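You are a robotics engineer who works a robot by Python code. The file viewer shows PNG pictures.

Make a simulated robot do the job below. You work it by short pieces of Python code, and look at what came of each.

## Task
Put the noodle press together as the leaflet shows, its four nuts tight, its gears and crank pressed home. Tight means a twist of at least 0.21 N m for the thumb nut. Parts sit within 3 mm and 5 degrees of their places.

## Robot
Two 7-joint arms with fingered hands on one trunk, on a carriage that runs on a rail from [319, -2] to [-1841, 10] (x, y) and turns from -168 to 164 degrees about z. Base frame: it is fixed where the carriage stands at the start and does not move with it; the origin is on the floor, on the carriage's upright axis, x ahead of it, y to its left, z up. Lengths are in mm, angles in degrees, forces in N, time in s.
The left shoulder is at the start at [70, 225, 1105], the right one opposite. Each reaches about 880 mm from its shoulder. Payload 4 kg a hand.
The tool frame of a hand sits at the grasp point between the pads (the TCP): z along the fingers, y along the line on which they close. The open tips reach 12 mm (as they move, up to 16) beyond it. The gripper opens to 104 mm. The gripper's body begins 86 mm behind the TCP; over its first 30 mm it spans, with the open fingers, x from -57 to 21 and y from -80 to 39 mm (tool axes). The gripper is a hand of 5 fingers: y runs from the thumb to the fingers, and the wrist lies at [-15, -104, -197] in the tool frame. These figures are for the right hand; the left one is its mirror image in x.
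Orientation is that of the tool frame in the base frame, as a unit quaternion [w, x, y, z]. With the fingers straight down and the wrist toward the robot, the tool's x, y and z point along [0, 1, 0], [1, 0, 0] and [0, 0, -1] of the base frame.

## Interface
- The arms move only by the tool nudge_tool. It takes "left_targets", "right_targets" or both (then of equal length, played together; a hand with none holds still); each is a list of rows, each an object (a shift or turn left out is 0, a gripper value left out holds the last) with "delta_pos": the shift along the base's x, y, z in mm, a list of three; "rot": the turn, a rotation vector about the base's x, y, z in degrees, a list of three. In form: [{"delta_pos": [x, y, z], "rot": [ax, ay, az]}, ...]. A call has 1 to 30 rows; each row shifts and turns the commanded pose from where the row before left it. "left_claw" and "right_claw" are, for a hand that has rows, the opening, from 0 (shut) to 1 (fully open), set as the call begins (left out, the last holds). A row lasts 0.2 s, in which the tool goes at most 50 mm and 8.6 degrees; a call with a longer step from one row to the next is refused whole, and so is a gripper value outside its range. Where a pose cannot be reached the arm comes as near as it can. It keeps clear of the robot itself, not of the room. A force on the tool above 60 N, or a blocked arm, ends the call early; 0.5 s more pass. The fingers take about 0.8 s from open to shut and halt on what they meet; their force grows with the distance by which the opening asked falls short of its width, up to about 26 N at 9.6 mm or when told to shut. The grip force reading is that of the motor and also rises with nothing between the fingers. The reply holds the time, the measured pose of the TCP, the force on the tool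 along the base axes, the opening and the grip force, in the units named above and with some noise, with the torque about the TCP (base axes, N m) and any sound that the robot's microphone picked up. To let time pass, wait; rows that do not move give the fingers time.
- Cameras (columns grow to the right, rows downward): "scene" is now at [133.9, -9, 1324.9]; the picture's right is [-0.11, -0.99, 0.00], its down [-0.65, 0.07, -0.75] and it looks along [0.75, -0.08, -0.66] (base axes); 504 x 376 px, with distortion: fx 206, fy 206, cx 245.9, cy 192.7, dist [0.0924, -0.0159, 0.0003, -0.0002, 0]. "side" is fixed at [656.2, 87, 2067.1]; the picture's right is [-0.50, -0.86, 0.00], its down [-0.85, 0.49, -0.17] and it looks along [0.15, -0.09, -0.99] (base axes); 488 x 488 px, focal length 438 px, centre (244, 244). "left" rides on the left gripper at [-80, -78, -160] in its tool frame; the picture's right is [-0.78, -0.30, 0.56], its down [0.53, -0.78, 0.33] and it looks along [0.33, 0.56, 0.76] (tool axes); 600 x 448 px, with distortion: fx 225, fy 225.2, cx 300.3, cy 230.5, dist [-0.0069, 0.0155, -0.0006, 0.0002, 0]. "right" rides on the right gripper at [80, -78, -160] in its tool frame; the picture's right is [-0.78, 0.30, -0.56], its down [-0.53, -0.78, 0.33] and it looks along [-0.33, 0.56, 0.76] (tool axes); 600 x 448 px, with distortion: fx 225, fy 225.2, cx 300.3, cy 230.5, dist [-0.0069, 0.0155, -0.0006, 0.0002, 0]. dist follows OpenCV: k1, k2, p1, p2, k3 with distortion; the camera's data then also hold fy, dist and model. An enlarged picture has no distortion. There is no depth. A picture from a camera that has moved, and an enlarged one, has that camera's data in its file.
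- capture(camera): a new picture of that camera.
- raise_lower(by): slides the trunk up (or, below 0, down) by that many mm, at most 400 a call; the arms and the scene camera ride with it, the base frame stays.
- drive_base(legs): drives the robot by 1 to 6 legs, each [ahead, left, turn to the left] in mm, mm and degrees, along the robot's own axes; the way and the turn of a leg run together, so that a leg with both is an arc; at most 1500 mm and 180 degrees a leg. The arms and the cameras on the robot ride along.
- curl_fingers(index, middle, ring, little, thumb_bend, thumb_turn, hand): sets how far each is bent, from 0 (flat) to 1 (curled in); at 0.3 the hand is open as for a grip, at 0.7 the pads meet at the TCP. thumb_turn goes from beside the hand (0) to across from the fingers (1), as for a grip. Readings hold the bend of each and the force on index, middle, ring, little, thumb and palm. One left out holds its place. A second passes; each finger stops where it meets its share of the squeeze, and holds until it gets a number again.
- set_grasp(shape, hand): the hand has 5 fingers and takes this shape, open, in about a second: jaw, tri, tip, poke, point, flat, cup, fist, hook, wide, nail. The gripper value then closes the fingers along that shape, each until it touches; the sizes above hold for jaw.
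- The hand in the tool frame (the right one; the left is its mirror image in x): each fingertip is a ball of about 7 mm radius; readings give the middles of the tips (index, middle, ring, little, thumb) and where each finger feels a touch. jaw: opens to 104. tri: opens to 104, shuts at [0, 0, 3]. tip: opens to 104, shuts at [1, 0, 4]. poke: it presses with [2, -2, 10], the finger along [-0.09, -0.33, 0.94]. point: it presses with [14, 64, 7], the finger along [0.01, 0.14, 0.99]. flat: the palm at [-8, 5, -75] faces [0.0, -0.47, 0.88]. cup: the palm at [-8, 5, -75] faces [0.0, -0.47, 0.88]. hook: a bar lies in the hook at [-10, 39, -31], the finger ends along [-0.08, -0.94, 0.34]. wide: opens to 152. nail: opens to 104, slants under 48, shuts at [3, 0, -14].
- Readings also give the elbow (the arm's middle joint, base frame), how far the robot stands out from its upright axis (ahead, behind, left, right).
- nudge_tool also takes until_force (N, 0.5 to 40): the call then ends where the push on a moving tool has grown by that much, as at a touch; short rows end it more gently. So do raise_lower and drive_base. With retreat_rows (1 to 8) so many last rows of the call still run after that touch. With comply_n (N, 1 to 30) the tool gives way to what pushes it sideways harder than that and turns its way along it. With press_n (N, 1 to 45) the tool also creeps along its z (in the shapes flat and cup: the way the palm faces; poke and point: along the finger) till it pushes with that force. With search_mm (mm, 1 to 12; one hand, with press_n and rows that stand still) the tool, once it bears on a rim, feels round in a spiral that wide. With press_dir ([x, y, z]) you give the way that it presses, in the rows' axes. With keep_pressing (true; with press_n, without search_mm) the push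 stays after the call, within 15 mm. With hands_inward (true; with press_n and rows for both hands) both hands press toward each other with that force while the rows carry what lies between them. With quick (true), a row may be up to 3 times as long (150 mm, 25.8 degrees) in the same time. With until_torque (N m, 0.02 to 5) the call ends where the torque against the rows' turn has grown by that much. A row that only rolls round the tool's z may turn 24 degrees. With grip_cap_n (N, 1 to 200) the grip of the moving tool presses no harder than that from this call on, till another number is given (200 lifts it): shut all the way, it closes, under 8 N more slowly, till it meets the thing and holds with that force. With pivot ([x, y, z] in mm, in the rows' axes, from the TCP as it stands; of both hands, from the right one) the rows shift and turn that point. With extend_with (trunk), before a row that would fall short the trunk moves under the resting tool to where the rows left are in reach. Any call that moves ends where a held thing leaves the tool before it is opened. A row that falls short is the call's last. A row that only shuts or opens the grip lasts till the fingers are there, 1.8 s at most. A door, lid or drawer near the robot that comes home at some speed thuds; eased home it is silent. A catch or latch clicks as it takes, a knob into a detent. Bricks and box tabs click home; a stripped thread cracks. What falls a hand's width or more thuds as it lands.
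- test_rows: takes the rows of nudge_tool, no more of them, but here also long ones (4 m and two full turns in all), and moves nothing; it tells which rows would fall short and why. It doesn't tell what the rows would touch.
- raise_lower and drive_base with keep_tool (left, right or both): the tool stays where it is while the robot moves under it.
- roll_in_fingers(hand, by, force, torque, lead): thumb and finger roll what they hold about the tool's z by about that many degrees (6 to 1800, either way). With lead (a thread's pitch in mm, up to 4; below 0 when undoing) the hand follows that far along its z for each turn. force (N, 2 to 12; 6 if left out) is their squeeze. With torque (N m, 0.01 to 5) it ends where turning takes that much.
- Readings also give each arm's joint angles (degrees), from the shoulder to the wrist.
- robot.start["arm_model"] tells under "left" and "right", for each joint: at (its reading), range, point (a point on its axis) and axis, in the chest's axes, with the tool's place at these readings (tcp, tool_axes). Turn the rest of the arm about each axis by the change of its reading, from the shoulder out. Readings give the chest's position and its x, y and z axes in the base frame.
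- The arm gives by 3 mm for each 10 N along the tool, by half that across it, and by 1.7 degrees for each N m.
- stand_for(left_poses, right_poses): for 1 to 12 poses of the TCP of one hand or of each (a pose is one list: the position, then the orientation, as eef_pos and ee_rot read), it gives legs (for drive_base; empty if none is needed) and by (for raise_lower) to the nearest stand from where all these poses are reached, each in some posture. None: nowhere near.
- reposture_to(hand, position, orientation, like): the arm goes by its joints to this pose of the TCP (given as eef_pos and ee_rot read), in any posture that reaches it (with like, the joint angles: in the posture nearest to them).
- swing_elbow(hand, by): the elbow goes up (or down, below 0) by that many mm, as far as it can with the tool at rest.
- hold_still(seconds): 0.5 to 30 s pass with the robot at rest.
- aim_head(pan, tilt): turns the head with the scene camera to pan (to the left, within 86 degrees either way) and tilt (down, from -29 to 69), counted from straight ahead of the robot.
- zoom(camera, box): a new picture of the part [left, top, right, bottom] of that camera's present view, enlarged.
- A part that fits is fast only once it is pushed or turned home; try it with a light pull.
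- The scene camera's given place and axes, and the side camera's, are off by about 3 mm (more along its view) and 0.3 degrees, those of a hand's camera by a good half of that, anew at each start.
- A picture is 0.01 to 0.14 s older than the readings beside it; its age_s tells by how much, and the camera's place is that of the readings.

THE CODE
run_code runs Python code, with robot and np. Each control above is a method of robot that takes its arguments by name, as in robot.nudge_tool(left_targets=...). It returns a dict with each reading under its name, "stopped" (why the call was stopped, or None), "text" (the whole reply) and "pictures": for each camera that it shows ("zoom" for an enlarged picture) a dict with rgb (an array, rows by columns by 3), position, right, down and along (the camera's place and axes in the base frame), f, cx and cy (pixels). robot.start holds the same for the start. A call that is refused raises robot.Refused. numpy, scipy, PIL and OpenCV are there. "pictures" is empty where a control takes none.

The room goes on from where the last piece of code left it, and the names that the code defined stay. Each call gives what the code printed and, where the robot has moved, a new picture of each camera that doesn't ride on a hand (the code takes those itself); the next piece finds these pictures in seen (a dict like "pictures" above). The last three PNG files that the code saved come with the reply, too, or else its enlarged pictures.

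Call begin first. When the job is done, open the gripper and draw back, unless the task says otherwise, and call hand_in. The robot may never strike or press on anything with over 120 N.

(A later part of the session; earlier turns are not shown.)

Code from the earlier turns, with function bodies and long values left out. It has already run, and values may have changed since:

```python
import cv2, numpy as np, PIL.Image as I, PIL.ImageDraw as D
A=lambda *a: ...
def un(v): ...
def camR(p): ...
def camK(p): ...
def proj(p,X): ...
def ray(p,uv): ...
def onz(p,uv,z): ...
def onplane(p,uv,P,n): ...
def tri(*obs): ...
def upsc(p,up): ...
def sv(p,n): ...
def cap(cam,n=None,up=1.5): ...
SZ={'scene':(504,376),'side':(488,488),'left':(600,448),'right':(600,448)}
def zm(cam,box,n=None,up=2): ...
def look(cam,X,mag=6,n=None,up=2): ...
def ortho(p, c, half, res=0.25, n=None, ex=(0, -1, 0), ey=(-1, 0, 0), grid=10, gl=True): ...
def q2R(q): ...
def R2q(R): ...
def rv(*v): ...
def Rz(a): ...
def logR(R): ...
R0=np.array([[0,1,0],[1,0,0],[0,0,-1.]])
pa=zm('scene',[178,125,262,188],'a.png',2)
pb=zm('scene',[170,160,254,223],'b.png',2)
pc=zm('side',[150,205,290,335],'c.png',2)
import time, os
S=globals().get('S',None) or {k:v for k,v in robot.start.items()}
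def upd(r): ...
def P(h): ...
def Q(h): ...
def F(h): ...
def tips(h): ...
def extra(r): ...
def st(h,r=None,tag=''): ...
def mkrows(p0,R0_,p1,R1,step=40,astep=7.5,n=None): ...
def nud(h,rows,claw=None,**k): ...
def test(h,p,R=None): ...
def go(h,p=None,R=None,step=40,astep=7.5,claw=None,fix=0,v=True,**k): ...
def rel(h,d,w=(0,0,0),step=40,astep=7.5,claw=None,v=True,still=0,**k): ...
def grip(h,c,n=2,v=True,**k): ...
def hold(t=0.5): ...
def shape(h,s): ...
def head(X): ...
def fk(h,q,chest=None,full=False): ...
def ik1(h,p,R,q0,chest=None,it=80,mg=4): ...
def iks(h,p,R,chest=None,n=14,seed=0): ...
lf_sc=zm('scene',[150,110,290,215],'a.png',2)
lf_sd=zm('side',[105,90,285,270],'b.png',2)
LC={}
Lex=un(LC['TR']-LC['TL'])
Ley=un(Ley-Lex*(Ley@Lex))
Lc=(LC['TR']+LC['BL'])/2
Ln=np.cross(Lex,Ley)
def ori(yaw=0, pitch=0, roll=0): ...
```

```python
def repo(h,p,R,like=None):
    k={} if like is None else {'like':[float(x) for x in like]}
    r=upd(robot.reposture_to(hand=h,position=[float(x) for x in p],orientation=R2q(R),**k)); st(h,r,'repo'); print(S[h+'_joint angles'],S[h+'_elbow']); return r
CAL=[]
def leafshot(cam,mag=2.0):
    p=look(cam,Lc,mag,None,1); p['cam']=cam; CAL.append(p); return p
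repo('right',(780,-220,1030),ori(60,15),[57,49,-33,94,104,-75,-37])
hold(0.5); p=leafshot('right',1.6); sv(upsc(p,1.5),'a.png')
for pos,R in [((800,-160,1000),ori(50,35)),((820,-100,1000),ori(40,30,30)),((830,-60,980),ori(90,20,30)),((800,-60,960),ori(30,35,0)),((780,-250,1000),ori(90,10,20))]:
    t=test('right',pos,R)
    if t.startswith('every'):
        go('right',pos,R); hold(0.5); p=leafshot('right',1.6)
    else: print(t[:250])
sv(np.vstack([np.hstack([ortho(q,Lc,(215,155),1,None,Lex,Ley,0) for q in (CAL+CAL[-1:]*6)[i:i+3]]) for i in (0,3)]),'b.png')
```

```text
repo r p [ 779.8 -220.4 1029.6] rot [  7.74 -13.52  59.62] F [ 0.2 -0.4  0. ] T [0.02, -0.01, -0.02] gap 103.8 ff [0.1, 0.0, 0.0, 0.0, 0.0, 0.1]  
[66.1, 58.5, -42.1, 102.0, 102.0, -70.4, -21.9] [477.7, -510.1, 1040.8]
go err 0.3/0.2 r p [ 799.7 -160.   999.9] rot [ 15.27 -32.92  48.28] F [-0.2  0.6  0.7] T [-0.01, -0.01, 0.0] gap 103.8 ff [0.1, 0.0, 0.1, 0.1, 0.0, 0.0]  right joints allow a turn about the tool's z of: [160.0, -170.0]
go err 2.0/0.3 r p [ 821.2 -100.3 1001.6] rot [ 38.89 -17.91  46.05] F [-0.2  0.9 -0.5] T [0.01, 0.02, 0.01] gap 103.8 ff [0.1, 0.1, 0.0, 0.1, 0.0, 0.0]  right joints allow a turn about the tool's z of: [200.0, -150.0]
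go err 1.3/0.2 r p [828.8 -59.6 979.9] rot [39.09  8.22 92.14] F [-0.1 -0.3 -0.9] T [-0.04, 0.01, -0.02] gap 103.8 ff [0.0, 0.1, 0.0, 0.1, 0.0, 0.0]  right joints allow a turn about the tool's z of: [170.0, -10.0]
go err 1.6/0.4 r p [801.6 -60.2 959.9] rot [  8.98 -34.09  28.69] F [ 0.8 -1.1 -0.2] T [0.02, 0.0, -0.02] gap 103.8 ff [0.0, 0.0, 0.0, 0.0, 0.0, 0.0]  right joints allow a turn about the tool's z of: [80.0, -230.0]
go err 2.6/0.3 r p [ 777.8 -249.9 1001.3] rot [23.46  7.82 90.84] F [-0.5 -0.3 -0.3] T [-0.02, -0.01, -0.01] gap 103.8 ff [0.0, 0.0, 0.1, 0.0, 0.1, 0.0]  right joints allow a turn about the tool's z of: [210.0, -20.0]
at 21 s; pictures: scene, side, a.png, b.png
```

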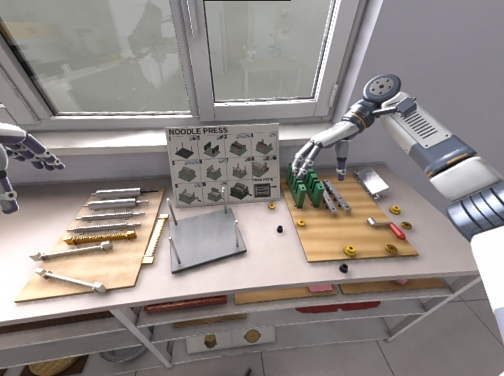

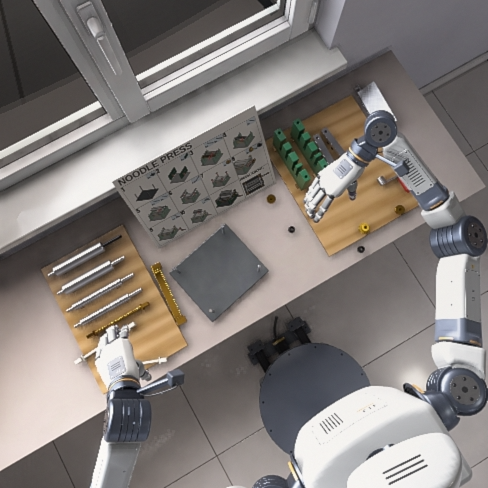

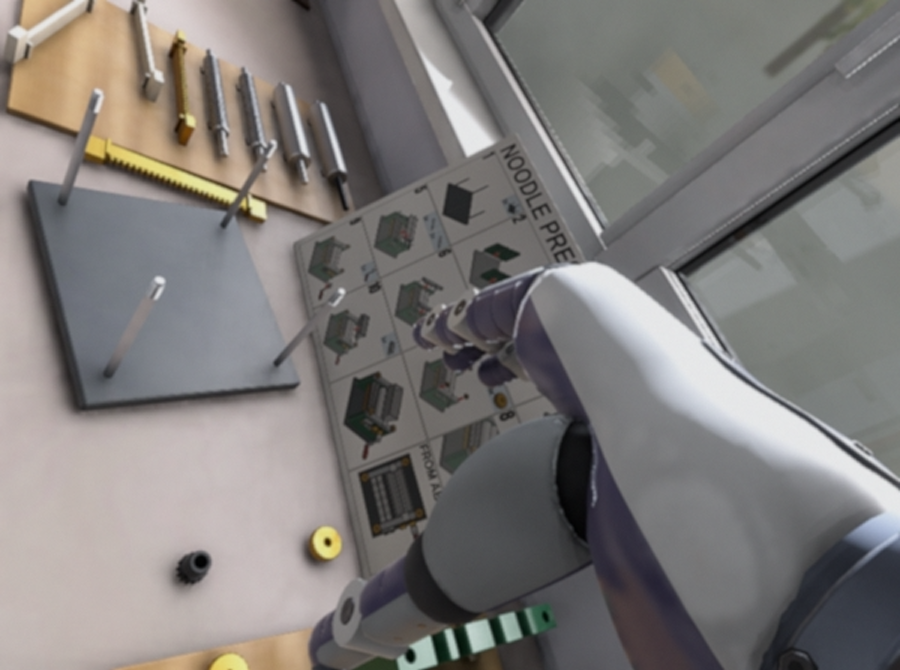

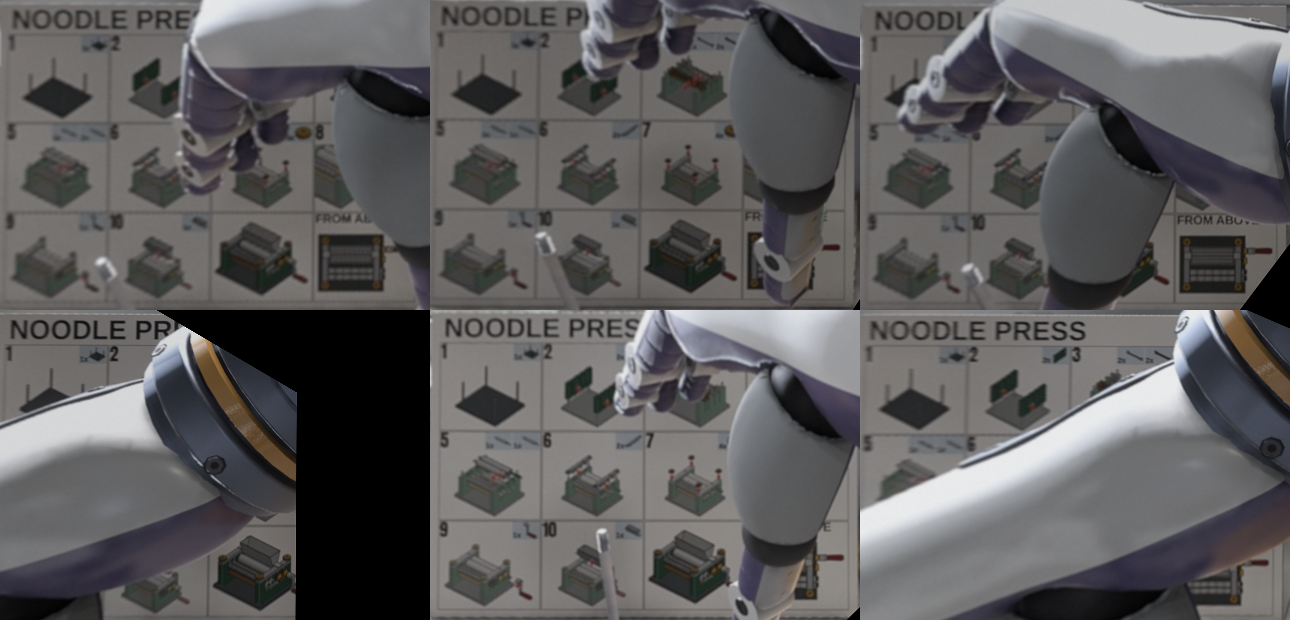

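```python
def trygo(h,pos,R,**k):
    t=test(h,pos,R)
    if t.startswith('every'):
        go(h,pos,R,**k); return True
    print('NO',t[:250]); return False
for pos,R in [((850,-150,980),ori(20,10,0)),((900,-150,970),ori(-10,15,0)),((880,-60,970),ori(0,25,-20)),((900,-250,960),ori(30,5,-15)),((880,-120,1050),ori(10,10,15))]:
    if trygo('right',pos,R): hold(0.5); leafshot('right',1.6)
trygo('right',(780,-400,1030),ori(50,10))
n0=len(CAL)
for pos,R in [((800,200,1020),ori(-40,20)),((850,150,980),ori(-20,10,0)),((900,150,970),ori(10,15,0)),((880,60,970),ori(0,25,20)),((830,80,980),ori(-45,35,0)),((900,250,960),ori(-30,5,15)),((880,120,1050),ori(-10,10,-15))]:
    if trygo('left',pos,R): hold(0.5); leafshot('left',1.6)
trygo('left',(750,420,1030),ori(-30,10))
print(S['left_joint angles'])
for pan,tilt in [(0,35),(-30,45),(25,20),(0,60)]:
    upd(robot.aim_head(pan=pan,tilt=tilt)); hold(0.5); leafshot('scene',3.5)
upd(robot.aim_head(pan=0,tilt=45))
leafshot('side',2.8)
def sheet(L,nc,f):
    ims=[f(q) for q in L]; ims+=[ims[0]*0]*(-len(ims)%nc)
    return np.vstack([np.hstack(ims[i:i+nc]) for i in range(0,len(ims),nc)])
sv(sheet(CAL[6:],5,lambda q:ortho(q,Lc,(215,155),1.6,None,Lex,Ley,0)),'b.png')
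```

```text
go err 1.6/0.3 r p [ 849.5 -151.   978.9] rot [  1.88 -10.03  20.14] F [-0.3  0.4  0.6] T [0.01, 0.0, 0.03] gap 103.8 ff [0.1, 0.1, 0.0, 0.0, 0.1, 0.0]  right joints allow a turn about the tool's z of: [150.0, -180.0]
go err 0.5/0.5 r p [ 900.3 -150.4  970. ] rot [ -1.14 -15.14 -10.42] F [ 0.4 -0.2  0.1] T [-0.01, 0.01, 0.02] gap 103.8 ff [0.1, 0.1, 0.1, 0.0, 0.0, 0.0]  right joints allow a turn about the tool's z of: [130.0, -170.0]
go err 2.0/0.2 r p [880.6 -60.8 971.7] rot [-19.79 -24.72  -4.52] F [ 0.6 -0.2 -0.4] T [0.03, 0.02, -0.02] gap 103.8 ff [0.0, 0.0, 0.0, 0.1, 0.0, 0.0]  right joints allow a turn about the tool's z of: [30.0, -190.0]
go err 2.9/0.6 r p [ 898.9 -247.4  959.4] rot [-12.99  -9.21  29.43] F [-0.1  1.2 -0.2] T [-0.02, 0.03, 0.0] gap 103.8 ff [0.0, 0.0, 0.0, 0.0, 0.0, 0.0]  right joints allow a turn about the tool's z of: [190.0, -120.0]
go err 2.3/0.5 r p [ 879.7 -122.2 1050.4] rot [15.4  -8.39 11.32] F [ 0.8  0.3 -0.8] T [0.01, 0.0, -0.03] gap 103.8 ff [0.1, 0.0, 0.0, 0.0, 0.0, 0.0]  right joints allow a turn about the tool's z of: [140.0, -120.0]
go err 1.4/0.4 r p [ 781.1 -399.7 1029.2] rot [ 4.52 -9.55 49.57] F [-0.3  0.   0.4] T [-0.01, 0.04, 0.02] gap 103.8 ff [0.1, 0.0, 0.0, 0.0, 0.0, 0.1]  right joints allow a turn about the tool's z of: [220.0, -120.0]
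go err 1.1/0.3 l p [ 800.3  199.1 1020.6] rot [ -6.81 -19.27 -39.37] F [1.1 0.  0.6] T [0.0, 0.01, -0.02] gap 103.7 ff [0.0, 0.0, 0.0, 0.0, 0.0, 0.0]  left joints allow a turn about the tool's z of: [180.0, -150.0]
go err 1.2/0.2 l p [849.4 150.9 979.5] rot [ -1.79  -9.79 -19.82] F [-0.7  0.1 -0.1] T [-0.01, 0.03, -0.02] gap 103.7 ff [0.0, 0.0, 0.0, 0.0, 0.0, 0.0]  left joints allow a turn about the tool's z of: [180.0, -150.0]
go err 1.4/0.3 l p [901.3 149.6 970.1] rot [  1.06 -15.05   9.84] F [ 0.8 -0.3 -0.2] T [-0.02, 0.01, -0.03] gap 103.7 ff [0.0, 0.1, 0.0, 0.0, 0.1, 0.1]  left joints allow a turn about the tool's z of: [170.0, -130.0]
go err 1.3/0.7 l p [880.7  61.  969.5] rot [ 19.78 -24.38   4.93] F [ 0.2  0.5 -0.3] T [-0.05, 0.0, 0.0] gap 103.7 ff [0.0, 0.1, 0.0, 0.0, 0.1, 0.0]  left joints allow a turn about the tool's z of: [210.0, -30.0]
go err 1.7/0.5 l p [829.5  78.4 980.1] rot [-13.68 -33.45 -44.01] F [0.6 0.6 0.7] T [-0.01, -0.02, -0.02] gap 103.7 ff [0.0, 0.0, 0.0, 0.1, 0.0, 0.0]  left joints allow a turn about the tool's z of: [0.0, -150.0]
go err 2.7/0.6 l p [898.4 248.3 961.3] rot [ 12.82  -8.55 -29.34] F [ 0.1 -0.3  0.2] T [0.02, -0.01, 0.02] gap 103.7 ff [0.0, 0.0, 0.1, 0.0, 0.0, 0.0]  left joints allow a turn about the tool's z of: [120.0, -180.0]
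go err 3.7/0.3 l p [ 882.5  120.2 1047.3] rot [-15.64  -8.63 -11.  ] F [0.6 0.5 1. ] T [-0.02, 0.04, 0.0] gap 103.7 ff [0.1, 0.1, 0.1, 0.1, 0.0, 0.1]  left joints allow a turn about the tool's z of: [120.0, -140.0]
go err 3.5/0.3 l p [ 747.   418.2 1030.6] rot [ -2.79 -10.01 -29.79] F [ 0.2 -0.8  0.3] T [0.0, 0.0, 0.01] gap 103.7 ff [0.0, 0.0, 0.0, 0.0, 0.0, 0.0]  left joints allow a turn about the tool's z of: [150.0, -190.0]
[86.4, 86.8, -68.3, 101.5, 105.7, -62.1, -15.7]
at 59 s; pictures: scene, side, b.png
```

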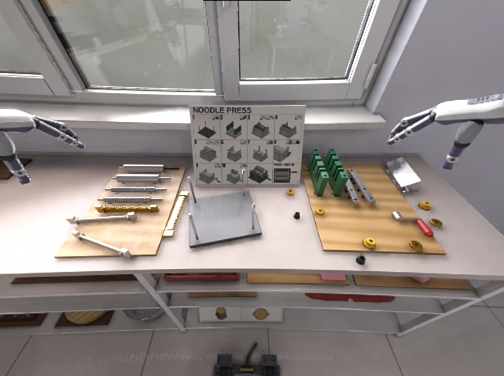

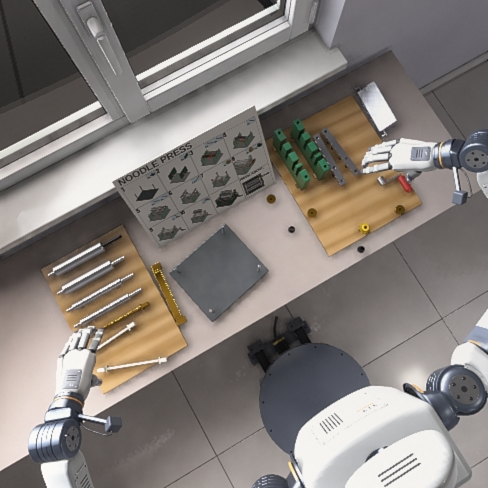

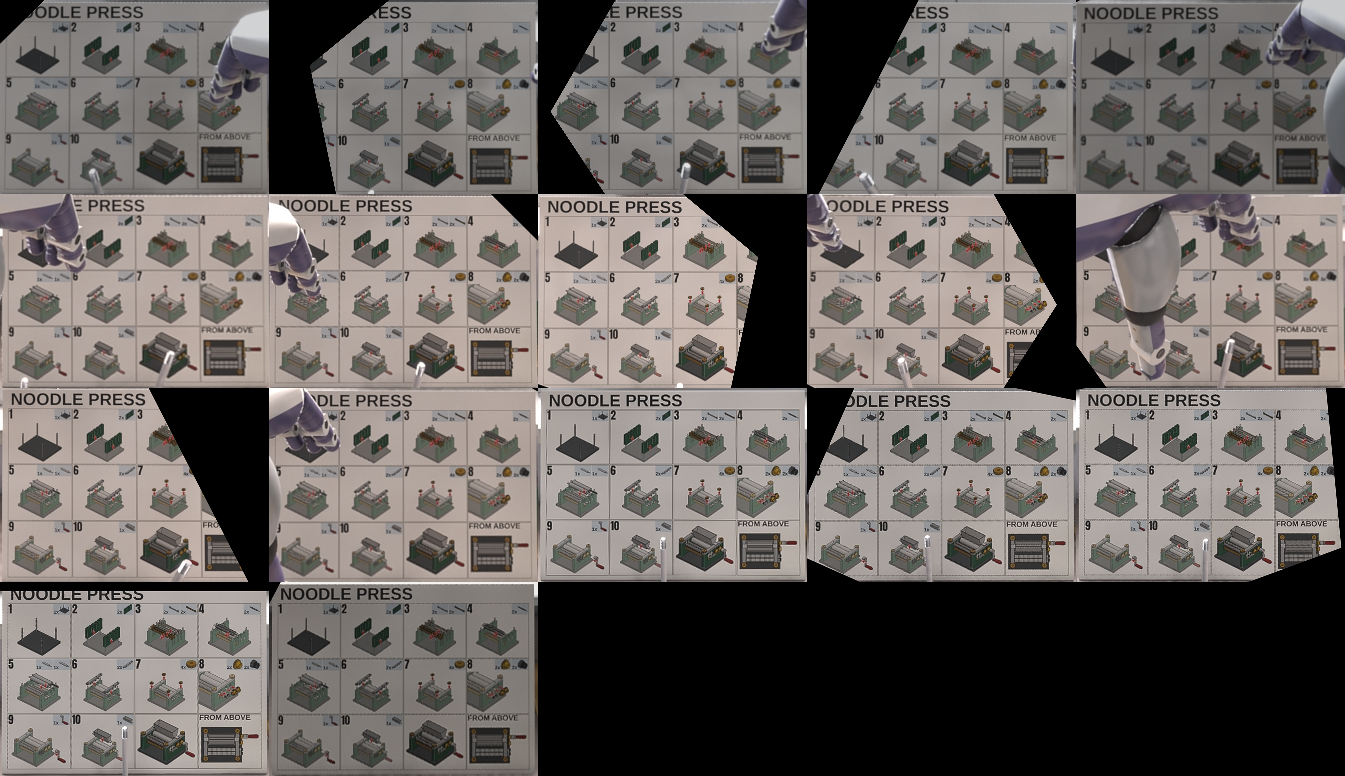

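```python
from scipy.optimize import least_squares
res=0.5
def g(q): 
    im=cv2.cvtColor(ortho(q,Lc,(225,165),res,None,Lex,Ley,0),cv2.COLOR_RGB2GRAY).astype('float32')
    return cv2.GaussianBlur(im,(0,0),1.6)
G=[g(q) for q in CAL]; iref=[i for i,q in enumerate(CAL) if q['cam']=='scene'][0]; ref=G[iref]
mask=np.zeros(ref.shape,'uint8'); mask[55:-55,55:-55]=1
pts=cv2.goodFeaturesToTrack(ref,110,0.01,30,mask=mask,blockSize=15).reshape(-1,2).astype(int)
def toX(x,y): return Lc+(x*res-225)*Lex+(y*res-165)*Ley
OBS=[]
for i,(q,im) in enumerate(zip(CAL,G)):
    L=[]
    for j,(x,y) in enumerate(pts):
        w=24;s=24
        m=cv2.matchTemplate(im[y-w-s:y+w+s+1,x-w-s:x+w+s+1],ref[y-w:y+w+1,x-w:x+w+1],cv2.TM_CCOEFF_NORMED)
        _,mx,_,(a,b)=cv2.minMaxLoc(m)
        if mx<0.9 or a in(0,2*s) or b in (0,2*s): continue
        da=.5*(m[b,a-1]-m[b,a+1])/(m[b,a-1]-2*m[b,a]+m[b,a+1]); db=.5*(m[b-1,a]-m[b+1,a])/(m[b-1,a]-2*m[b,a]+m[b+1,a])
        uv=proj(q,toX(x+a+da-s,y+b+db-s)); L.append((i,j,*uv))
    OBS+=L; print(q['cam'],len(L),end='; ')
OBS=np.array(OBS); cams=['left','right','scene','side']
def corr(q,c):
    R=camR(q); q=dict(q); q['position']=A(q['position'])+R.T@c[:3]; R2=rv(c[3:6]).T@R
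    q['right'],q['down'],q['along']=R2; return q
def resid(x,ret=False,off=0.5):
    C=x[:24].reshape(4,6); pl=x[24:27]; U=x[27:].reshape(-1,2)
    X=Lc+U[:,:1]*Lex+U[:,1:]*Ley+(pl[0]+U[:,:1]*pl[1]/200+U[:,1:]*pl[2]/200)*Ln
    o=[];per=[]
    for i,q in enumerate(CAL):
        ob=OBS[OBS[:,0]==i]
        if not len(ob): continue
        qq=corr(q,C[cams.index(q['cam'])]); XX=X[ob[:,1].astype(int)]
        e=(proj(qq,XX)-off-ob[:,2:])*np.linalg.norm(XX-qq['position'],axis=1)[:,None]/q['f']; o.append(e.ravel()); per.append((q['cam'],e.mean(0),e.std(0)))
    if ret: return per
    sg=np.array([[1.7]*3+[.17]*3]*2+[[3]*3+[.3]*3]*2)
    return np.r_[np.concatenate(o),(C/sg).ravel()*1.0]
x0=np.r_[np.zeros(27),(pts*res-[225,165]).ravel()]
t=time.time();sol=least_squares(resid,x0,loss='soft_l1',f_scale=0.5,max_nfev=12); print(time.time()-t)
print(sol.x[:24].reshape(4,6),sol.x[24:27])
for o in resid(sol.x,True): print(*o)
```

```text
right 69; right 69; right 40; right 15; right 68; right 31; right 99; right 78; right 85; right 77; right 99; left 95; left 97; left 81; left 86; left 65; left 80; left 97; scene 110; scene 102; scene 103; scene 101; side 109; 11.698789358139038
[[ 0.28 -0.47  0.18  0.11  0.04 -0.23]
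 [-0.11 -0.41  0.41 -0.08  0.11  0.1 ]
 [-0.   -0.12  0.64  0.01 -0.03  0.08]
 [ 0.    0.03 -0.03 -0.01  0.09 -0.18]] [-2.99  0.06 -0.8 ]
right [-0.59  0.92] [0.42 0.67]
right [-1.12  3.08] [0.72 0.92]
right [ 0.92 -1.42] [1.03 0.49]
right [2.45 2.79] [1.01 2.  ]
right [-0.91  0.58] [1.14 0.52]
right [1.26 0.43] [0.56 0.86]
right [-0.53 -0.27] [0.37 0.34]
right [ 2.52 -0.95] [1.47 0.95]
right [-1.04 -1.49] [0.19 0.4 ]
right [2.1  1.83] [0.71 1.13]
right [ 1.59 -1.12] [0.44 0.22]
left [-0.65  1.61] [0.57 0.62]
left [ 0.78 -0.29] [0.6  0.41]
left [-0.44 -1.27] [0.33 0.26]
left [ 1.25 -3.6 ] [0.15 0.47]
left [0.09 0.59] [0.39 0.6 ]
left [-0.76  2.64] [1.32 1.39]
left [ 0.07 -0.86] [0.65 0.53]
scene [-0.09 -0.  ] [0.54 0.42]
scene [-0.03 -0.65] [0.62 0.5 ]
scene [0.02 0.11] [0.9 0.6]
scene [0.18 0.43] [0.43 0.5 ]
side [-0.01  0.12] [1.19 0.14]
at 59 s; pictures: none, as the robot has not moved
```

```python
t=time.time();sol=least_squares(resid,sol.x,max_nfev=20,x_scale='jac'); print(time.time()-t,sol.cost,sol.status)
print(sol.x[:24].reshape(4,6),sol.x[24:27])
for o in resid(sol.x,True): print(*o)
x=sol.x;pl=x[24:27]; U=x[27:].reshape(-1,2)
XL=Lc+U[:,:1]*Lex+U[:,1:]*Ley+(pl[0]+U[:,:1]*pl[1]/200+U[:,1:]*pl[2]/200)*Ln
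for i,q in enumerate(CAL):
    ob=OBS[OBS[:,0]==i]; XX=XL[ob[:,1].astype(int)]
    s=least_squares(lambda c:(proj(corr(q,c),XX)-.5-ob[:,2:]).ravel(),np.zeros(6),loss='soft_l1',f_scale=0.3)
    print(q['cam'],s.x,'rms px',s.fun.std().round(2), 'base dp',camR(q).T@s.x[:3],camR(q).T@s.x[3:])
```

```text
7.174627065658569 849.8578746201982 2
[[-0.38 -3.56  1.24 -0.28  0.17  0.04]
 [-0.11 -1.16  0.6   0.02 -0.09 -0.02]
 [-0.22 -1.34  0.65 -0.11 -0.12  0.09]
 [ 1.93  2.72  0.51 -0.05  0.03 -0.15]] [-7.58  1.64 -3.05]
right [-0.11 -0.61] [0.21 0.27]
right [-1.03  1.65] [0.22 0.27]
right [-0.69 -1.7 ] [0.24 0.15]
right [0.61 1.4 ] [0.6  0.28]
right [-0.16  0.07] [1.02 0.26]
right [ 1.41 -0.56] [0.3  0.23]
right [-1.29 -0.47] [0.17 0.32]
right [0.97 0.57] [0.69 0.51]
right [-0.15 -0.2 ] [0.3  0.19]
right [ 1.09 -0.5 ] [0.23 0.2 ]
right [0.11 0.46] [0.24 0.22]
left [-0.57  0.07] [0.4  0.31]
left [ 0.77 -0.33] [0.27 0.28]
left [-0.48  0.55] [0.47 0.34]
left [-0.61 -1.25] [0.33 0.22]
left [-0.01  0.18] [0.25 0.36]
left [0.22 0.58] [0.2  0.18]
left [0.49 0.32] [0.29 0.3 ]
scene [ 0. -0.] [0.21 0.11]
scene [-0.05  0.06] [0.19 0.14]
scene [-0.01  0.02] [0.26 0.17]
scene [ 0.06 -0.07] [0.28 0.19]
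side [0. 0.] [0.17 0.11]
right [-0.2  -2.29  0.6  -0.04 -0.1   0.03] rms px 0.14 base dp [-0.06  2.27  0.71] [-0.02  0.11  0.01]
right [-1.61 -0.62  0.82 -0.08 -0.05 -0.15] rms px 0.1 base dp [-0.28  1.71 -0.81] [-0.18  0.01  0.03]
right [-0.81 -2.62 -0.29  0.05 -0.1  -0.07] rms px 0.11 base dp [-0.51  1.55  2.22] [ 0.01 -0.03  0.13]
right [ 1.13  0.03  0.41 -0.04 -0.22 -0.13] rms px 0.1 base dp [ 1.05  0.59 -0.04] [-0.09  0.    0.24]
right [-2.   -2.15  0.57 -0.11  0.1   0.  ] rms px 0.56 base dp [0.16 2.98 0.11] [-0.05  0.01 -0.14]
right [ 0.31 -0.35  2.19 -0.    0.07 -0.26] rms px 0.12 base dp [ 0.26  1.83 -1.27] [ 0.01 -0.22  0.15]
right [-1.13 -2.32  0.11 -0.11 -0.12  0.03] rms px 0.17 base dp [0.68 2.47 0.32] [ 0.03  0.16 -0.03]
right [ 0.01 -1.24  1.93 -0.04 -0.1  -0.01] rms px 0.16 base dp [ 2.21 -0.38 -0.48] [0.07 0.08 0.04]
right [ 0.76 -1.33  1.02 -0.   -0.27  0.02] rms px 0.16 base dp [ 1.59 -0.18  0.91] [0.19 0.15 0.11]
right [ 0.7  -1.91  0.58 -0.02 -0.06 -0.06] rms px 0.15 base dp [1.48 1.35 0.68] [-0.03  0.07  0.04]
right [-0.05 -1.27  1.22 -0.06 -0.11  0.03] rms px 0.09 base dp [ 1.59  0.74 -0.16] [0.07 0.11 0.02]
left [ 0.42 -3.6   2.32 -0.29  0.06 -0.03] rms px 0.12 base dp [ 2.13 -3.7   0.6 ] [0.13 0.21 0.16]
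left [ 0.64 -2.66  0.72 -0.17  0.12 -0.01] rms px 0.09 base dp [ 1.54 -2.35  0.37] [0.01 0.19 0.05]
left [-0.9  -1.67  0.14 -0.11  0.1  -0.03] rms px 0.14 base dp [1.34 0.08 1.35] [-0.09  0.11  0.03]
left [-0.23 -2.32  0.91  0.06  0.04 -0.06] rms px 0.19 base dp [ 2.19 -0.76  0.94] [-0.07 -0.05 -0.05]
left [-0.54 -2.36  1.47 -0.17  0.19 -0.03] rms px 0.24 base dp [ 1.37 -1.9   1.59] [ 0.08  0.24 -0.02]
left [ 0.32 -3.15  0.9  -0.33  0.12 -0.03] rms px 0.15 base dp [ 1.66 -2.84  0.01] [0.09 0.24 0.24]
left [ 0.78 -1.68  2.23 -0.09  0.13 -0.04] rms px 0.08 base dp [ 2.28 -1.55 -0.91] [-0.07  0.15 -0.01]
scene [-4.22 -6.1   1.25 -0.44  0.16  0.09] rms px 0.11 base dp [4.52 4.23 4.28] [-0.02  0.44 -0.18]
scene [-5.27 -2.18 -1.81 -0.19  0.26  0.11] rms px 0.12 base dp [2.85 4.44 2.82] [ 0.01  0.21 -0.26]
scene [-2.81 -6.96  4.53 -0.53  0.13  0.16] rms px 0.15 base dp [4.83 5.35 4.99] [-0.13  0.53 -0.17]
scene [-3.37 -6.38 -1.21 -0.47  0.07  0.19] rms px 0.19 base dp [4.93 3.37 4.23] [ 0.03  0.47 -0.2 ]
side [ 3.34  4.26  0.42  0.02 -0.04 -0.15] rms px 0.13 base dp [-5.24 -0.82 -1.15] [-0.   -0.02  0.16]
at 59 s; pictures: none, as the robot has not moved
```

```python
from scipy.sparse import lil_matrix
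NV=len(CAL);NP=len(pts)
def resid2(x):
    C=x[:24].reshape(4,6); pl=x[24:27]; V=x[27:27+6*NV].reshape(NV,6); U=x[27+6*NV:].reshape(-1,2)
    X=Lc+U[:,:1]*Lex+U[:,1:]*Ley+(pl[0]+U[:,:1]*pl[1]/200+U[:,1:]*pl[2]/200)*Ln
    o=[]
    for i,q in enumerate(CAL):
        ob=OBS[OBS[:,0]==i]
        e=(proj(corr(q,C[cams.index(q['cam'])]+V[i]),X[ob[:,1].astype(int)])-.5-ob[:,2:])/0.25; e=e/np.sqrt(np.sqrt(1+e**2/2)); o.append(e.ravel())
    sg=np.array([[1.2]*3+[.15]*3]*2+[[2.2]*3+[.25]*3]*2)
    sv_=np.array([[.7]*3+[.08]*3 if q['cam'] in('left','right') else [.2]*3+[.02]*3 for q in CAL])
    return np.r_[np.concatenate(o),(C/sg).ravel(),(V/sv_).ravel()]
x0=np.r_[sol.x[:27],np.zeros(6*NV),sol.x[27:]]
t=time.time();sol2=least_squares(resid2,x0,max_nfev=25,x_scale='jac'); print(time.time()-t,sol2.cost,sol2.status)
CC=dict(zip(cams,sol2.x[:24].reshape(4,6))); print(CC,sol2.x[24:27]); print(sol2.x[27:27+6*NV].reshape(NV,6).std(0))
cov=np.linalg.inv(sol2.jac.T@sol2.jac); print(np.sqrt(np.diag(cov))[:24].reshape(4,6))
def fixc(p,cam):
    q=corr(p,CC[cam]); return q
for nm,o in dict(FLtop=[(pb,(144,279)),(pc,(422,770))],FRtop=[(pb,(741,164)),(pc,(765,461))],BRtop=[(pa,(530,334)),(pc,(503,174))],
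  FRc=[(pb,(841,482)),(pc,(829,493))],FLc=[(pb,(153,635)),(pc,(435,850))],BLc=[(pb,(103,271)),(pc,(133,511))],BRc=[(pb,(696,159)),(pc,(525,163))]).items():
    print(nm,*tri((fixc(o[0][0],'scene'),A(o[0][1])+1),(fixc(o[1][0],'side'),A(o[1][1])+1)))
```

```text
23.57163953781128 244.30975731946333 2
{'left': array([ 0.32, -1.72,  0.95, -0.03,  0.1 , -0.01]), 'right': array([ 0.36, -1.48,  0.87, -0.1 , -0.13,  0.04]), 'scene': array([-0.15, -2.02,  0.35, -0.16, -0.1 ,  0.1 ]), 'side': array([ 2.08,  3.34, -1.71, -0.03,  0.02, -0.01])} [-7.3   0.78 -3.44]
[0.46 0.43 0.48 0.05 0.03 0.03]
[[0.45 0.42 0.39 0.05 0.05 0.04]
 [0.39 0.42 0.33 0.04 0.04 0.03]
 [0.34 0.39 0.39 0.03 0.03 0.03]
 [0.89 0.9  0.78 0.05 0.04 0.05]]
FLtop [718.39 151.88 878.26] [0.08 0.08]
FRtop [755.26 -23.8  878.78] [0.38 0.38]
BRtop [906.93   8.4  878.64] [0.06 0.06]
FRc [740.02 -51.53 755.87] [0.15 0.15]
FLc [693.19 170.38 756.36] [0.26 0.26]
BLc [884.22 211.9  755.82] [0.16 0.16]
BRc [933.01 -10.75 754.33] [0.17 0.17]
at 59 s; pictures: none, as the robot has not moved
```

```python
src3=r'''
def corr(q,c):
    R=camR(q); q=dict(q); q['position']=A(q['position'])+R.T@c[:3]; R2=rv(c[3:6]).T@R
    q['right'],q['down'],q['along']=R2; return q
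def fixp(p,cam):
    q=corr(p,CC[cam]); q['cx']=q['cx']-.5; q['cy']=q['cy']-.5; q['cam']=cam
    if cam in('left','right'): q['hp']=P(cam); q['hR']=Q(cam)
    return q
def cap(cam,n=None,up=1.5):
    p=fixp(robot.capture(camera=cam)['pictures'][cam],cam); p=upsc(p,up) if up!=1 else p
    if n: sv(p,n)
    return p
def zm(cam,box,n=None,up=2):
    p=fixp(robot.zoom(camera=cam,box=[int(round(b)) for b in box])['pictures']['zoom'],cam); p=upsc(p,up) if up!=1 else p
    if n: sv(p,n)
    return p
def look(cam,X,mag=6,n=None,up=2):
    p=cap(cam,None,1)
    u,v=proj(p,A(X)); W,H=SZ[cam]; w=W/mag;h=H/mag
    l=min(max(u-w/2,0),W-w);t=min(max(v-h/2,0),H-h)
    return zm(cam,[l,t,l+w,t+h],n,up)
def ori(yaw=0,pitch=0,roll=0): return Rz(yaw)@rv(0,-pitch,0)@rv(roll,0,0)@R0
def trygo(h,pos,R=None,**k):
    t=test(h,pos,R)
    if t.startswith('every'):
        return go(h,pos,R,**k)
    raise Exception('NO '+t[:400])
def repo(h,p,R,like=None):
    k={} if like is None else {'like':[float(x) for x in like]}
    r=upd(robot.reposture_to(hand=h,position=[float(x) for x in p],orientation=R2q(R),**k)); st(h,r,'repo'); print(S[h+'_joint angles'],S[h+'_elbow']); return r
def sheet(ims,nc):
    H=max(i.shape[0] for i in ims);W=max(i.shape[1] for i in ims)
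    ims=[np.pad(np.asarray(i).astype('uint8'),((0,H-i.shape[0]),(0,W-i.shape[1]),(0,0))) for i in ims]; ims+=[ims[0]*0]*(-len(ims)%nc)
    return np.vstack([np.hstack(ims[i:i+nc]) for i in range(0,len(ims),nc)])
def draw(p,lines=(),pts=(),col=(255,0,255),im=None):
    im=np.ascontiguousarray(np.asarray(p['rgb']).astype('uint8')).copy() if im is None else im
    for L in lines:
        L=np.asarray(L,float)
        if 'dist' in p: L=np.vstack([np.linspace(L[i],L[i+1],6) for i in range(len(L)-1)])
        uv=proj(p,L); cv2.polylines(im,[np.round(uv*16).astype('int32')],False,col,1,cv2.LINE_AA,4)
    for X in pts:
        u,v=np.round(proj(p,A(X))).astype(int); cv2.drawMarker(im,(int(u),int(v)),col,cv2.MARKER_CROSS,9,1)
    return im
def circ(c,r,ax=(0,0,1),n=32):
    ax=un(ax); e1=un(np.cross(ax,(1,0,0) if abs(ax[0])<.9 else (0,1,0))); e2=np.cross(ax,e1); t=np.linspace(0,2*np.pi,n+1)[:,None]
    return A(c)+r*(np.cos(t)*e1+np.sin(t)*e2)
def boxl(lo,hi,o=(0,0,0),R=np.eye(3)):
    c=lambda i,j,k: A(o)+R@A((lo,hi)[i][0],(lo,hi)[j][1],(lo,hi)[k][2])
    return [[c(0,0,k),c(1,0,k),c(1,1,k),c(0,1,k),c(0,0,k)] for k in(0,1)]+[[c(i,j,0),c(i,j,1)] for i in(0,1) for j in(0,1)]
def touch(h,d,f=3,step=3,**k):
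    r=nud(h,mkrows(A(0,0,0),np.eye(3),d,np.eye(3),step)[:30],until_force=f,**k); st(h,r,'touch'); return r
def crop(p,X,hw,hh=None,up=1,im=None):
    hh=hh or hw; u,v=np.round(proj(p,A(X))).astype(int); im=np.asarray(p['rgb']).astype('uint8') if im is None else im
    im=np.pad(im,((hh,hh),(hw,hw),(0,0))); u=int(np.clip(u,0,im.shape[1]-2*hw)); v=int(np.clip(v,0,im.shape[0]-2*hh))
    o=im[v:v+2*hh,u:u+2*hw]
    return cv2.resize(o,None,fx=up,fy=up,interpolation=cv2.INTER_CUBIC) if up!=1 else o
'''
open('lib3.py','w').write(src3); exec(src3)
shape('right','tip'); grip('right',0.0,3)
print(S['right_fingertips'])
trygo('right',(720,-150,900),ori(30,0)); trygo('right',(720,-150,775),ori(30,0),fix=1)
touch('right',(0,0,-35),3,2); r=hold(); st('right',r); print(tips('right'))
p1=look('scene',P('right'),4,None); p2=look('right',P('right'),2.5,None,1.5)
sv(draw(p1,[circ(t,7,p1['along']) for t in tips('right')]),'a.png'); sv(draw(p2,[circ(t,7,t-p2['position']) for t in tips('right')]),'b.png')
```

```text
tip r p [ 781.2 -399.9 1029.2] rot [ 4.52 -9.38 49.58] F [-0.2  0.   0.7] T [-0.01, 0.02, -0.01] gap 97.7 ff [0.1, 0.1, 0.0, 0.0, 0.1, 0.0]  
grip r p [ 781.2 -399.9 1029.1] rot [ 4.52 -9.38 49.58] F ('mean', [0.0, 0.15, -0.08]) T [-0.02, 0.0, 0.01] gap 0.0 ff [0.0, 0.0, 0.1, 0.1, 0.0, 0.0]  right joints allow a turn about the tool's z of: [220.0, -70.0]
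[[2.0, 1.8, 3.7], [-8.6, -2.5, -51.7], [-24.6, -7.6, -59.5], [-35.9, -6.8, -66.4], [-3.0, -5.2, 2.3]]
go err 2.8/0.2 r p [ 722.7 -150.2  900.7] rot [ 0.16  0.   29.9 ] F [1. 0. 0.] T [-0.01, 0.0, -0.03] gap 0.0 ff [0.0, 0.0, 0.0, 0.1, 0.0, 0.1]  right joints allow a turn about the tool's z of: [130.0, -200.0]
go err 2.2/0.2 r p [ 717.9 -150.6  775.1] rot [ 0.16  0.   29.9 ] F [ 0.   1.  -0.1] T [-0.01, 0.03, 0.0] gap 0.0 ff [0.0, 0.1, 0.0, 0.0, 0.0, 0.0]  right joints allow a turn about the tool's z of: [130.0, -210.0]
touch r p [ 717.6 -149.   750.6] rot [ 0.08  0.08 29.9 ] F [ 0.6 -0.1  0.3] T [0.0, 0.0, 0.0] gap 0.0 ff [0.0, 0.0, 0.0, 0.0, 0.1, 0.0] STOP stopped in row 15 (right hand): the force on the tool changed by as much as was asked; the commanded pose now lies on the row's line, as far along as the tool got right joints allow a turn about the tool's z of: [130.0, -200.0] | stopped in row 15 (right hand): the force on the tool changed by as much as was asked; the commanded pose now lies on the row's line, as far along as the tool got
 r p [ 717.6 -149.   750.6] rot [ 0.16  0.   29.9 ] F ('mean', [0.04, 0.11, 0.19]) T [0.04, 0.04, 0.0] gap 0.0 ff [0.0, 0.0, 0.0, 0.1, 0.0, 0.1]  
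[[ 712.87 -148.6   748.7 ]
 [ 719.43 -158.48  798.47]
 [ 723.73 -173.79  806.03]
 [ 728.88 -184.35  811.9 ]
 [ 722.14 -154.69  749.18]]
at 76 s; pictures: scene, side, a.png, b.png
```

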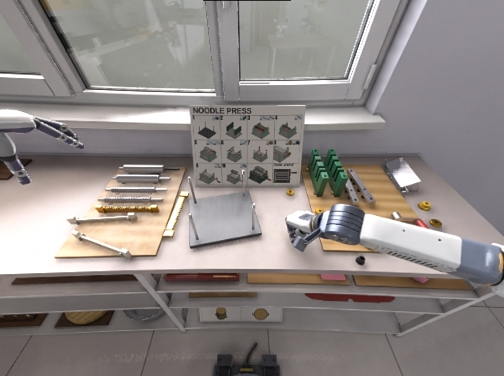

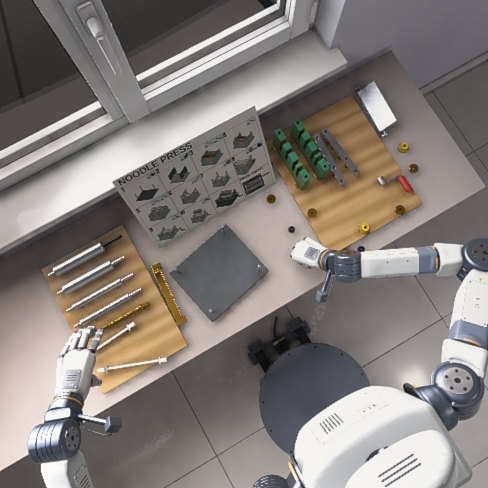

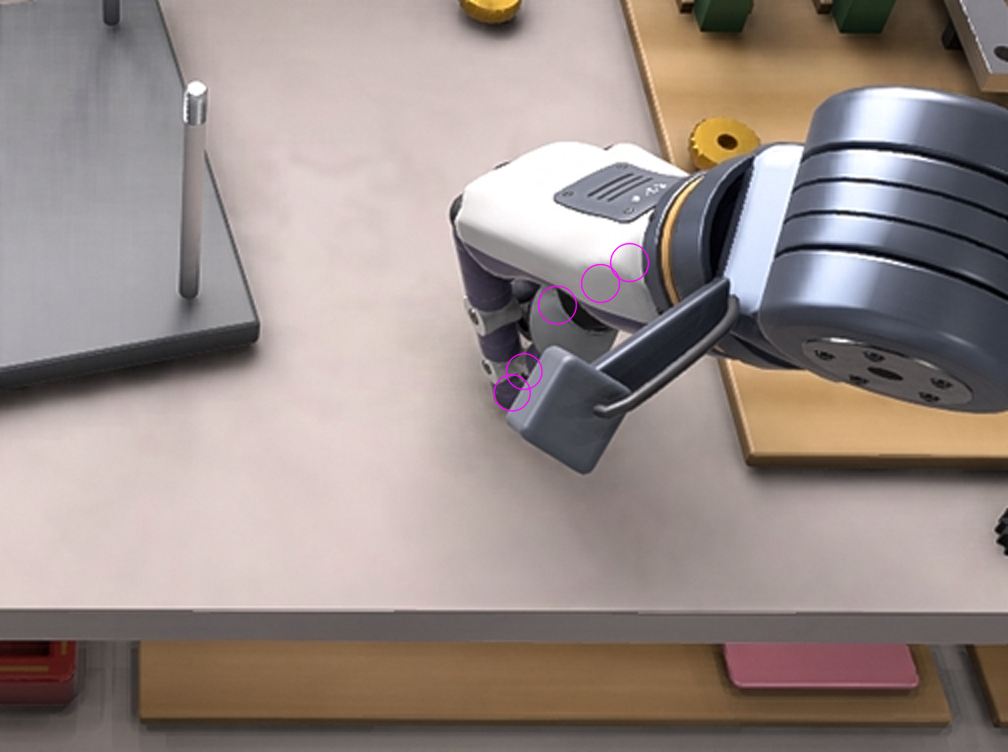

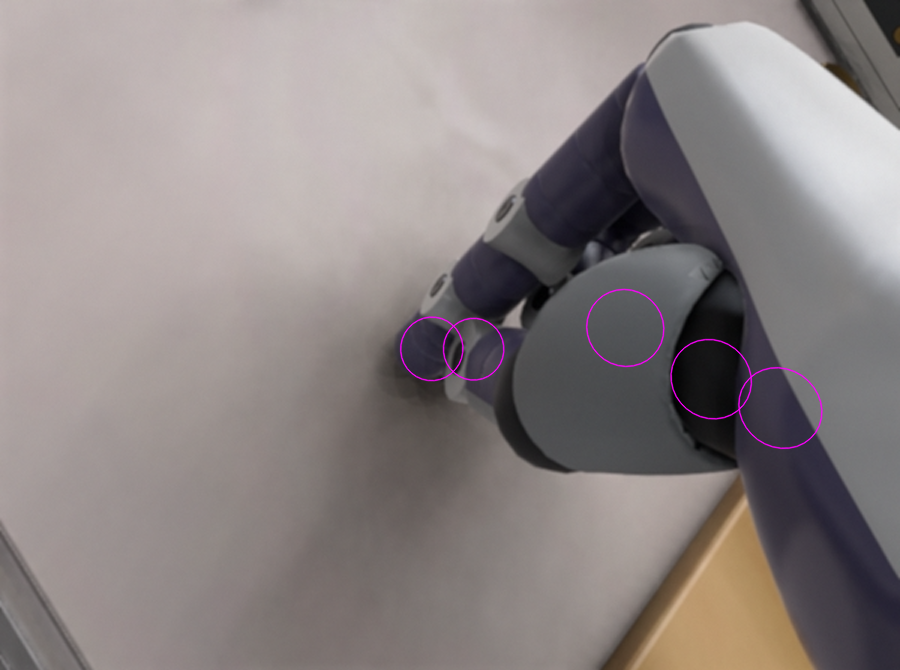

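```python
def extra(r):
    import re
    L=[l for l in r['text'].split('\n') if not re.match(r'^(t:|left_|right_|trunk travel|robot x|stands out|chest |head pan|left joints allow|right joints allow|stopped in)',l)]
    return ' | '.join(L)
rel('right',(0,0,100))
for i in range(3): hold(); print(P('right'))
for d in [(50,0,0),(0,-50,0),(2,0,0),(2,0,0),(-1,0,0),(-1,0,0),(0,1,0),(0,1,0),(0,0,50),(100,-100,50)]:
    p0=P('right'); rel('right',d,v=False); p1=P('right'); hold(); print(d,p1-p0,P('right')-p0,S['chest position'])
```

```text
rel r p [ 719.1 -147.7  852.1] rot [ 0.16  0.   29.9 ] F [-0.4  0.   0. ] T [-0.01, -0.01, 0.01] gap 0.0 ff [0.0, 0.0, 0.0, 0.1, 0.0, 0.0]  
[ 719.1 -147.7  851.6]
[ 719.1 -147.7  851.6]
[ 719.1 -147.7  851.6]
(50, 0, 0) [48.5  0.  -0.6] [48.5 -0.1 -0.9] [229.0, -2.2, 1108.1]
(0, -50, 0) [ -0.6 -52.4  -0.4] [  0.7 -53.1  -1.7] [229.0, -2.2, 1108.1]
(2, 0, 0) [1.6 2.4 1.6] [1.5 2.4 1.8] [229.0, -2.2, 1108.1]
(2, 0, 0) [ 2.5 -0.7 -0.8] [ 2.5 -0.6 -0.8] [229.0, -2.2, 1108.1]
(-1, 0, 0) [-1.8  0.4  0.1] [-1.9  0.6  0. ] [229.0, -2.2, 1108.1]
(-1, 0, 0) [0.  0.  0.1] [ 0.  -0.1  0.1] [229.0, -2.2, 1108.1]
(0, 1, 0) [0.5 1.5 0.9] [0.4 1.6 0.8] [229.0, -2.2, 1108.1]
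(0, 1, 0) [0.2 1.1 0.3] [0.2 1.2 0.3] [229.0, -2.2, 1108.1]
(0, 0, 50) [-2.7 -2.7 49.1] [-2.4 -2.7 48.6] [229.0, -2.2, 1108.1]
(100, -100, 50) [103.5 -98.4  51.8] [102.1 -98.3  52.3] [228.8, -2.7, 1102.2]
at 98 s; pictures: scene, side
```

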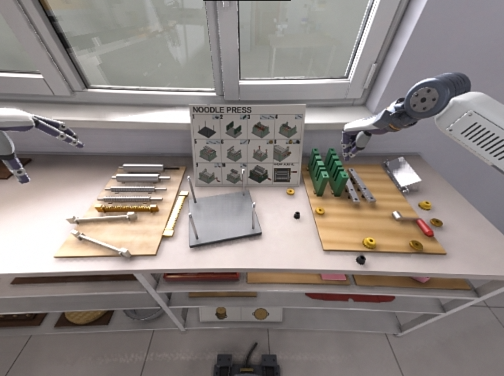

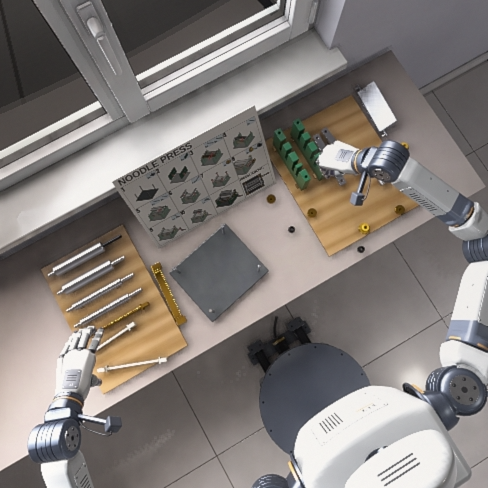

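```python
src4=r'''
def extra(r):
    import re
    L=[l for l in r['text'].split('\n') if not re.match(r'^(t:|left_|right_|trunk travel|robot x|stands out|chest |head pan|left joints allow|right joints allow|stopped in)',l)]
    return ' | '.join(L)
def fine(h,p,R=None,tol=0.5,atol=0.25,n=6,v=True):
    p=A(p); R=Q(h) if R is None else R; r=None
    for i in range(n):
        e=p-P(h); w=logR(R@Q(h).T)
        if np.linalg.norm(e)<tol and np.linalg.norm(w)<atol: break
        if np.linalg.norm(e)>9: print('fine: far',e); break
        g=.8 if i<2 else .55
        r=nud(h,[{'delta_pos':(e*g).tolist(),'rot':(w*g).tolist()},{}])
        if r['stopped']: break
    if v: st(h,r,'fine %d err %s/%.2f'%(i,P(h)-p,np.linalg.norm(logR(R@Q(h).T))))
def mv(h,p,R=None,fin=True,tol=0.5,chk=True,**k):
    R=Q(h) if R is None else R
    if chk:
        t=test(h,p,R)
        if not t.startswith('every'): raise Exception('NO '+t[:400])
    r=go(h,p,R,v=not fin,**k)
    if r['stopped']: st(h,r); raise Exception('stopped')
    if fin: fine(h,p,R,tol)
    return r
'''
open('lib4.py','w').write(src4); exec(src4)
mv('right',(760,-450,1000),ori(50,0),fin=False)
head((950,-150,800)); hold()
f_sd=look('side',(1000,-315,810),6,'a.png'); f_sc=look('scene',(1000,-315,810),6,'b.png')
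```

```text
go err 0.4/0.4 r p [ 760.2 -449.9 1000.3] rot [-0.08  0.42 50.01] F [-0.3  0.3  0.6] T [0.03, 0.0, 0.01] gap 0.0 ff [0.1, 0.0, 0.0, 0.0, 0.0, 0.1]
at 106 s; pictures: scene, side, a.png, b.png
```

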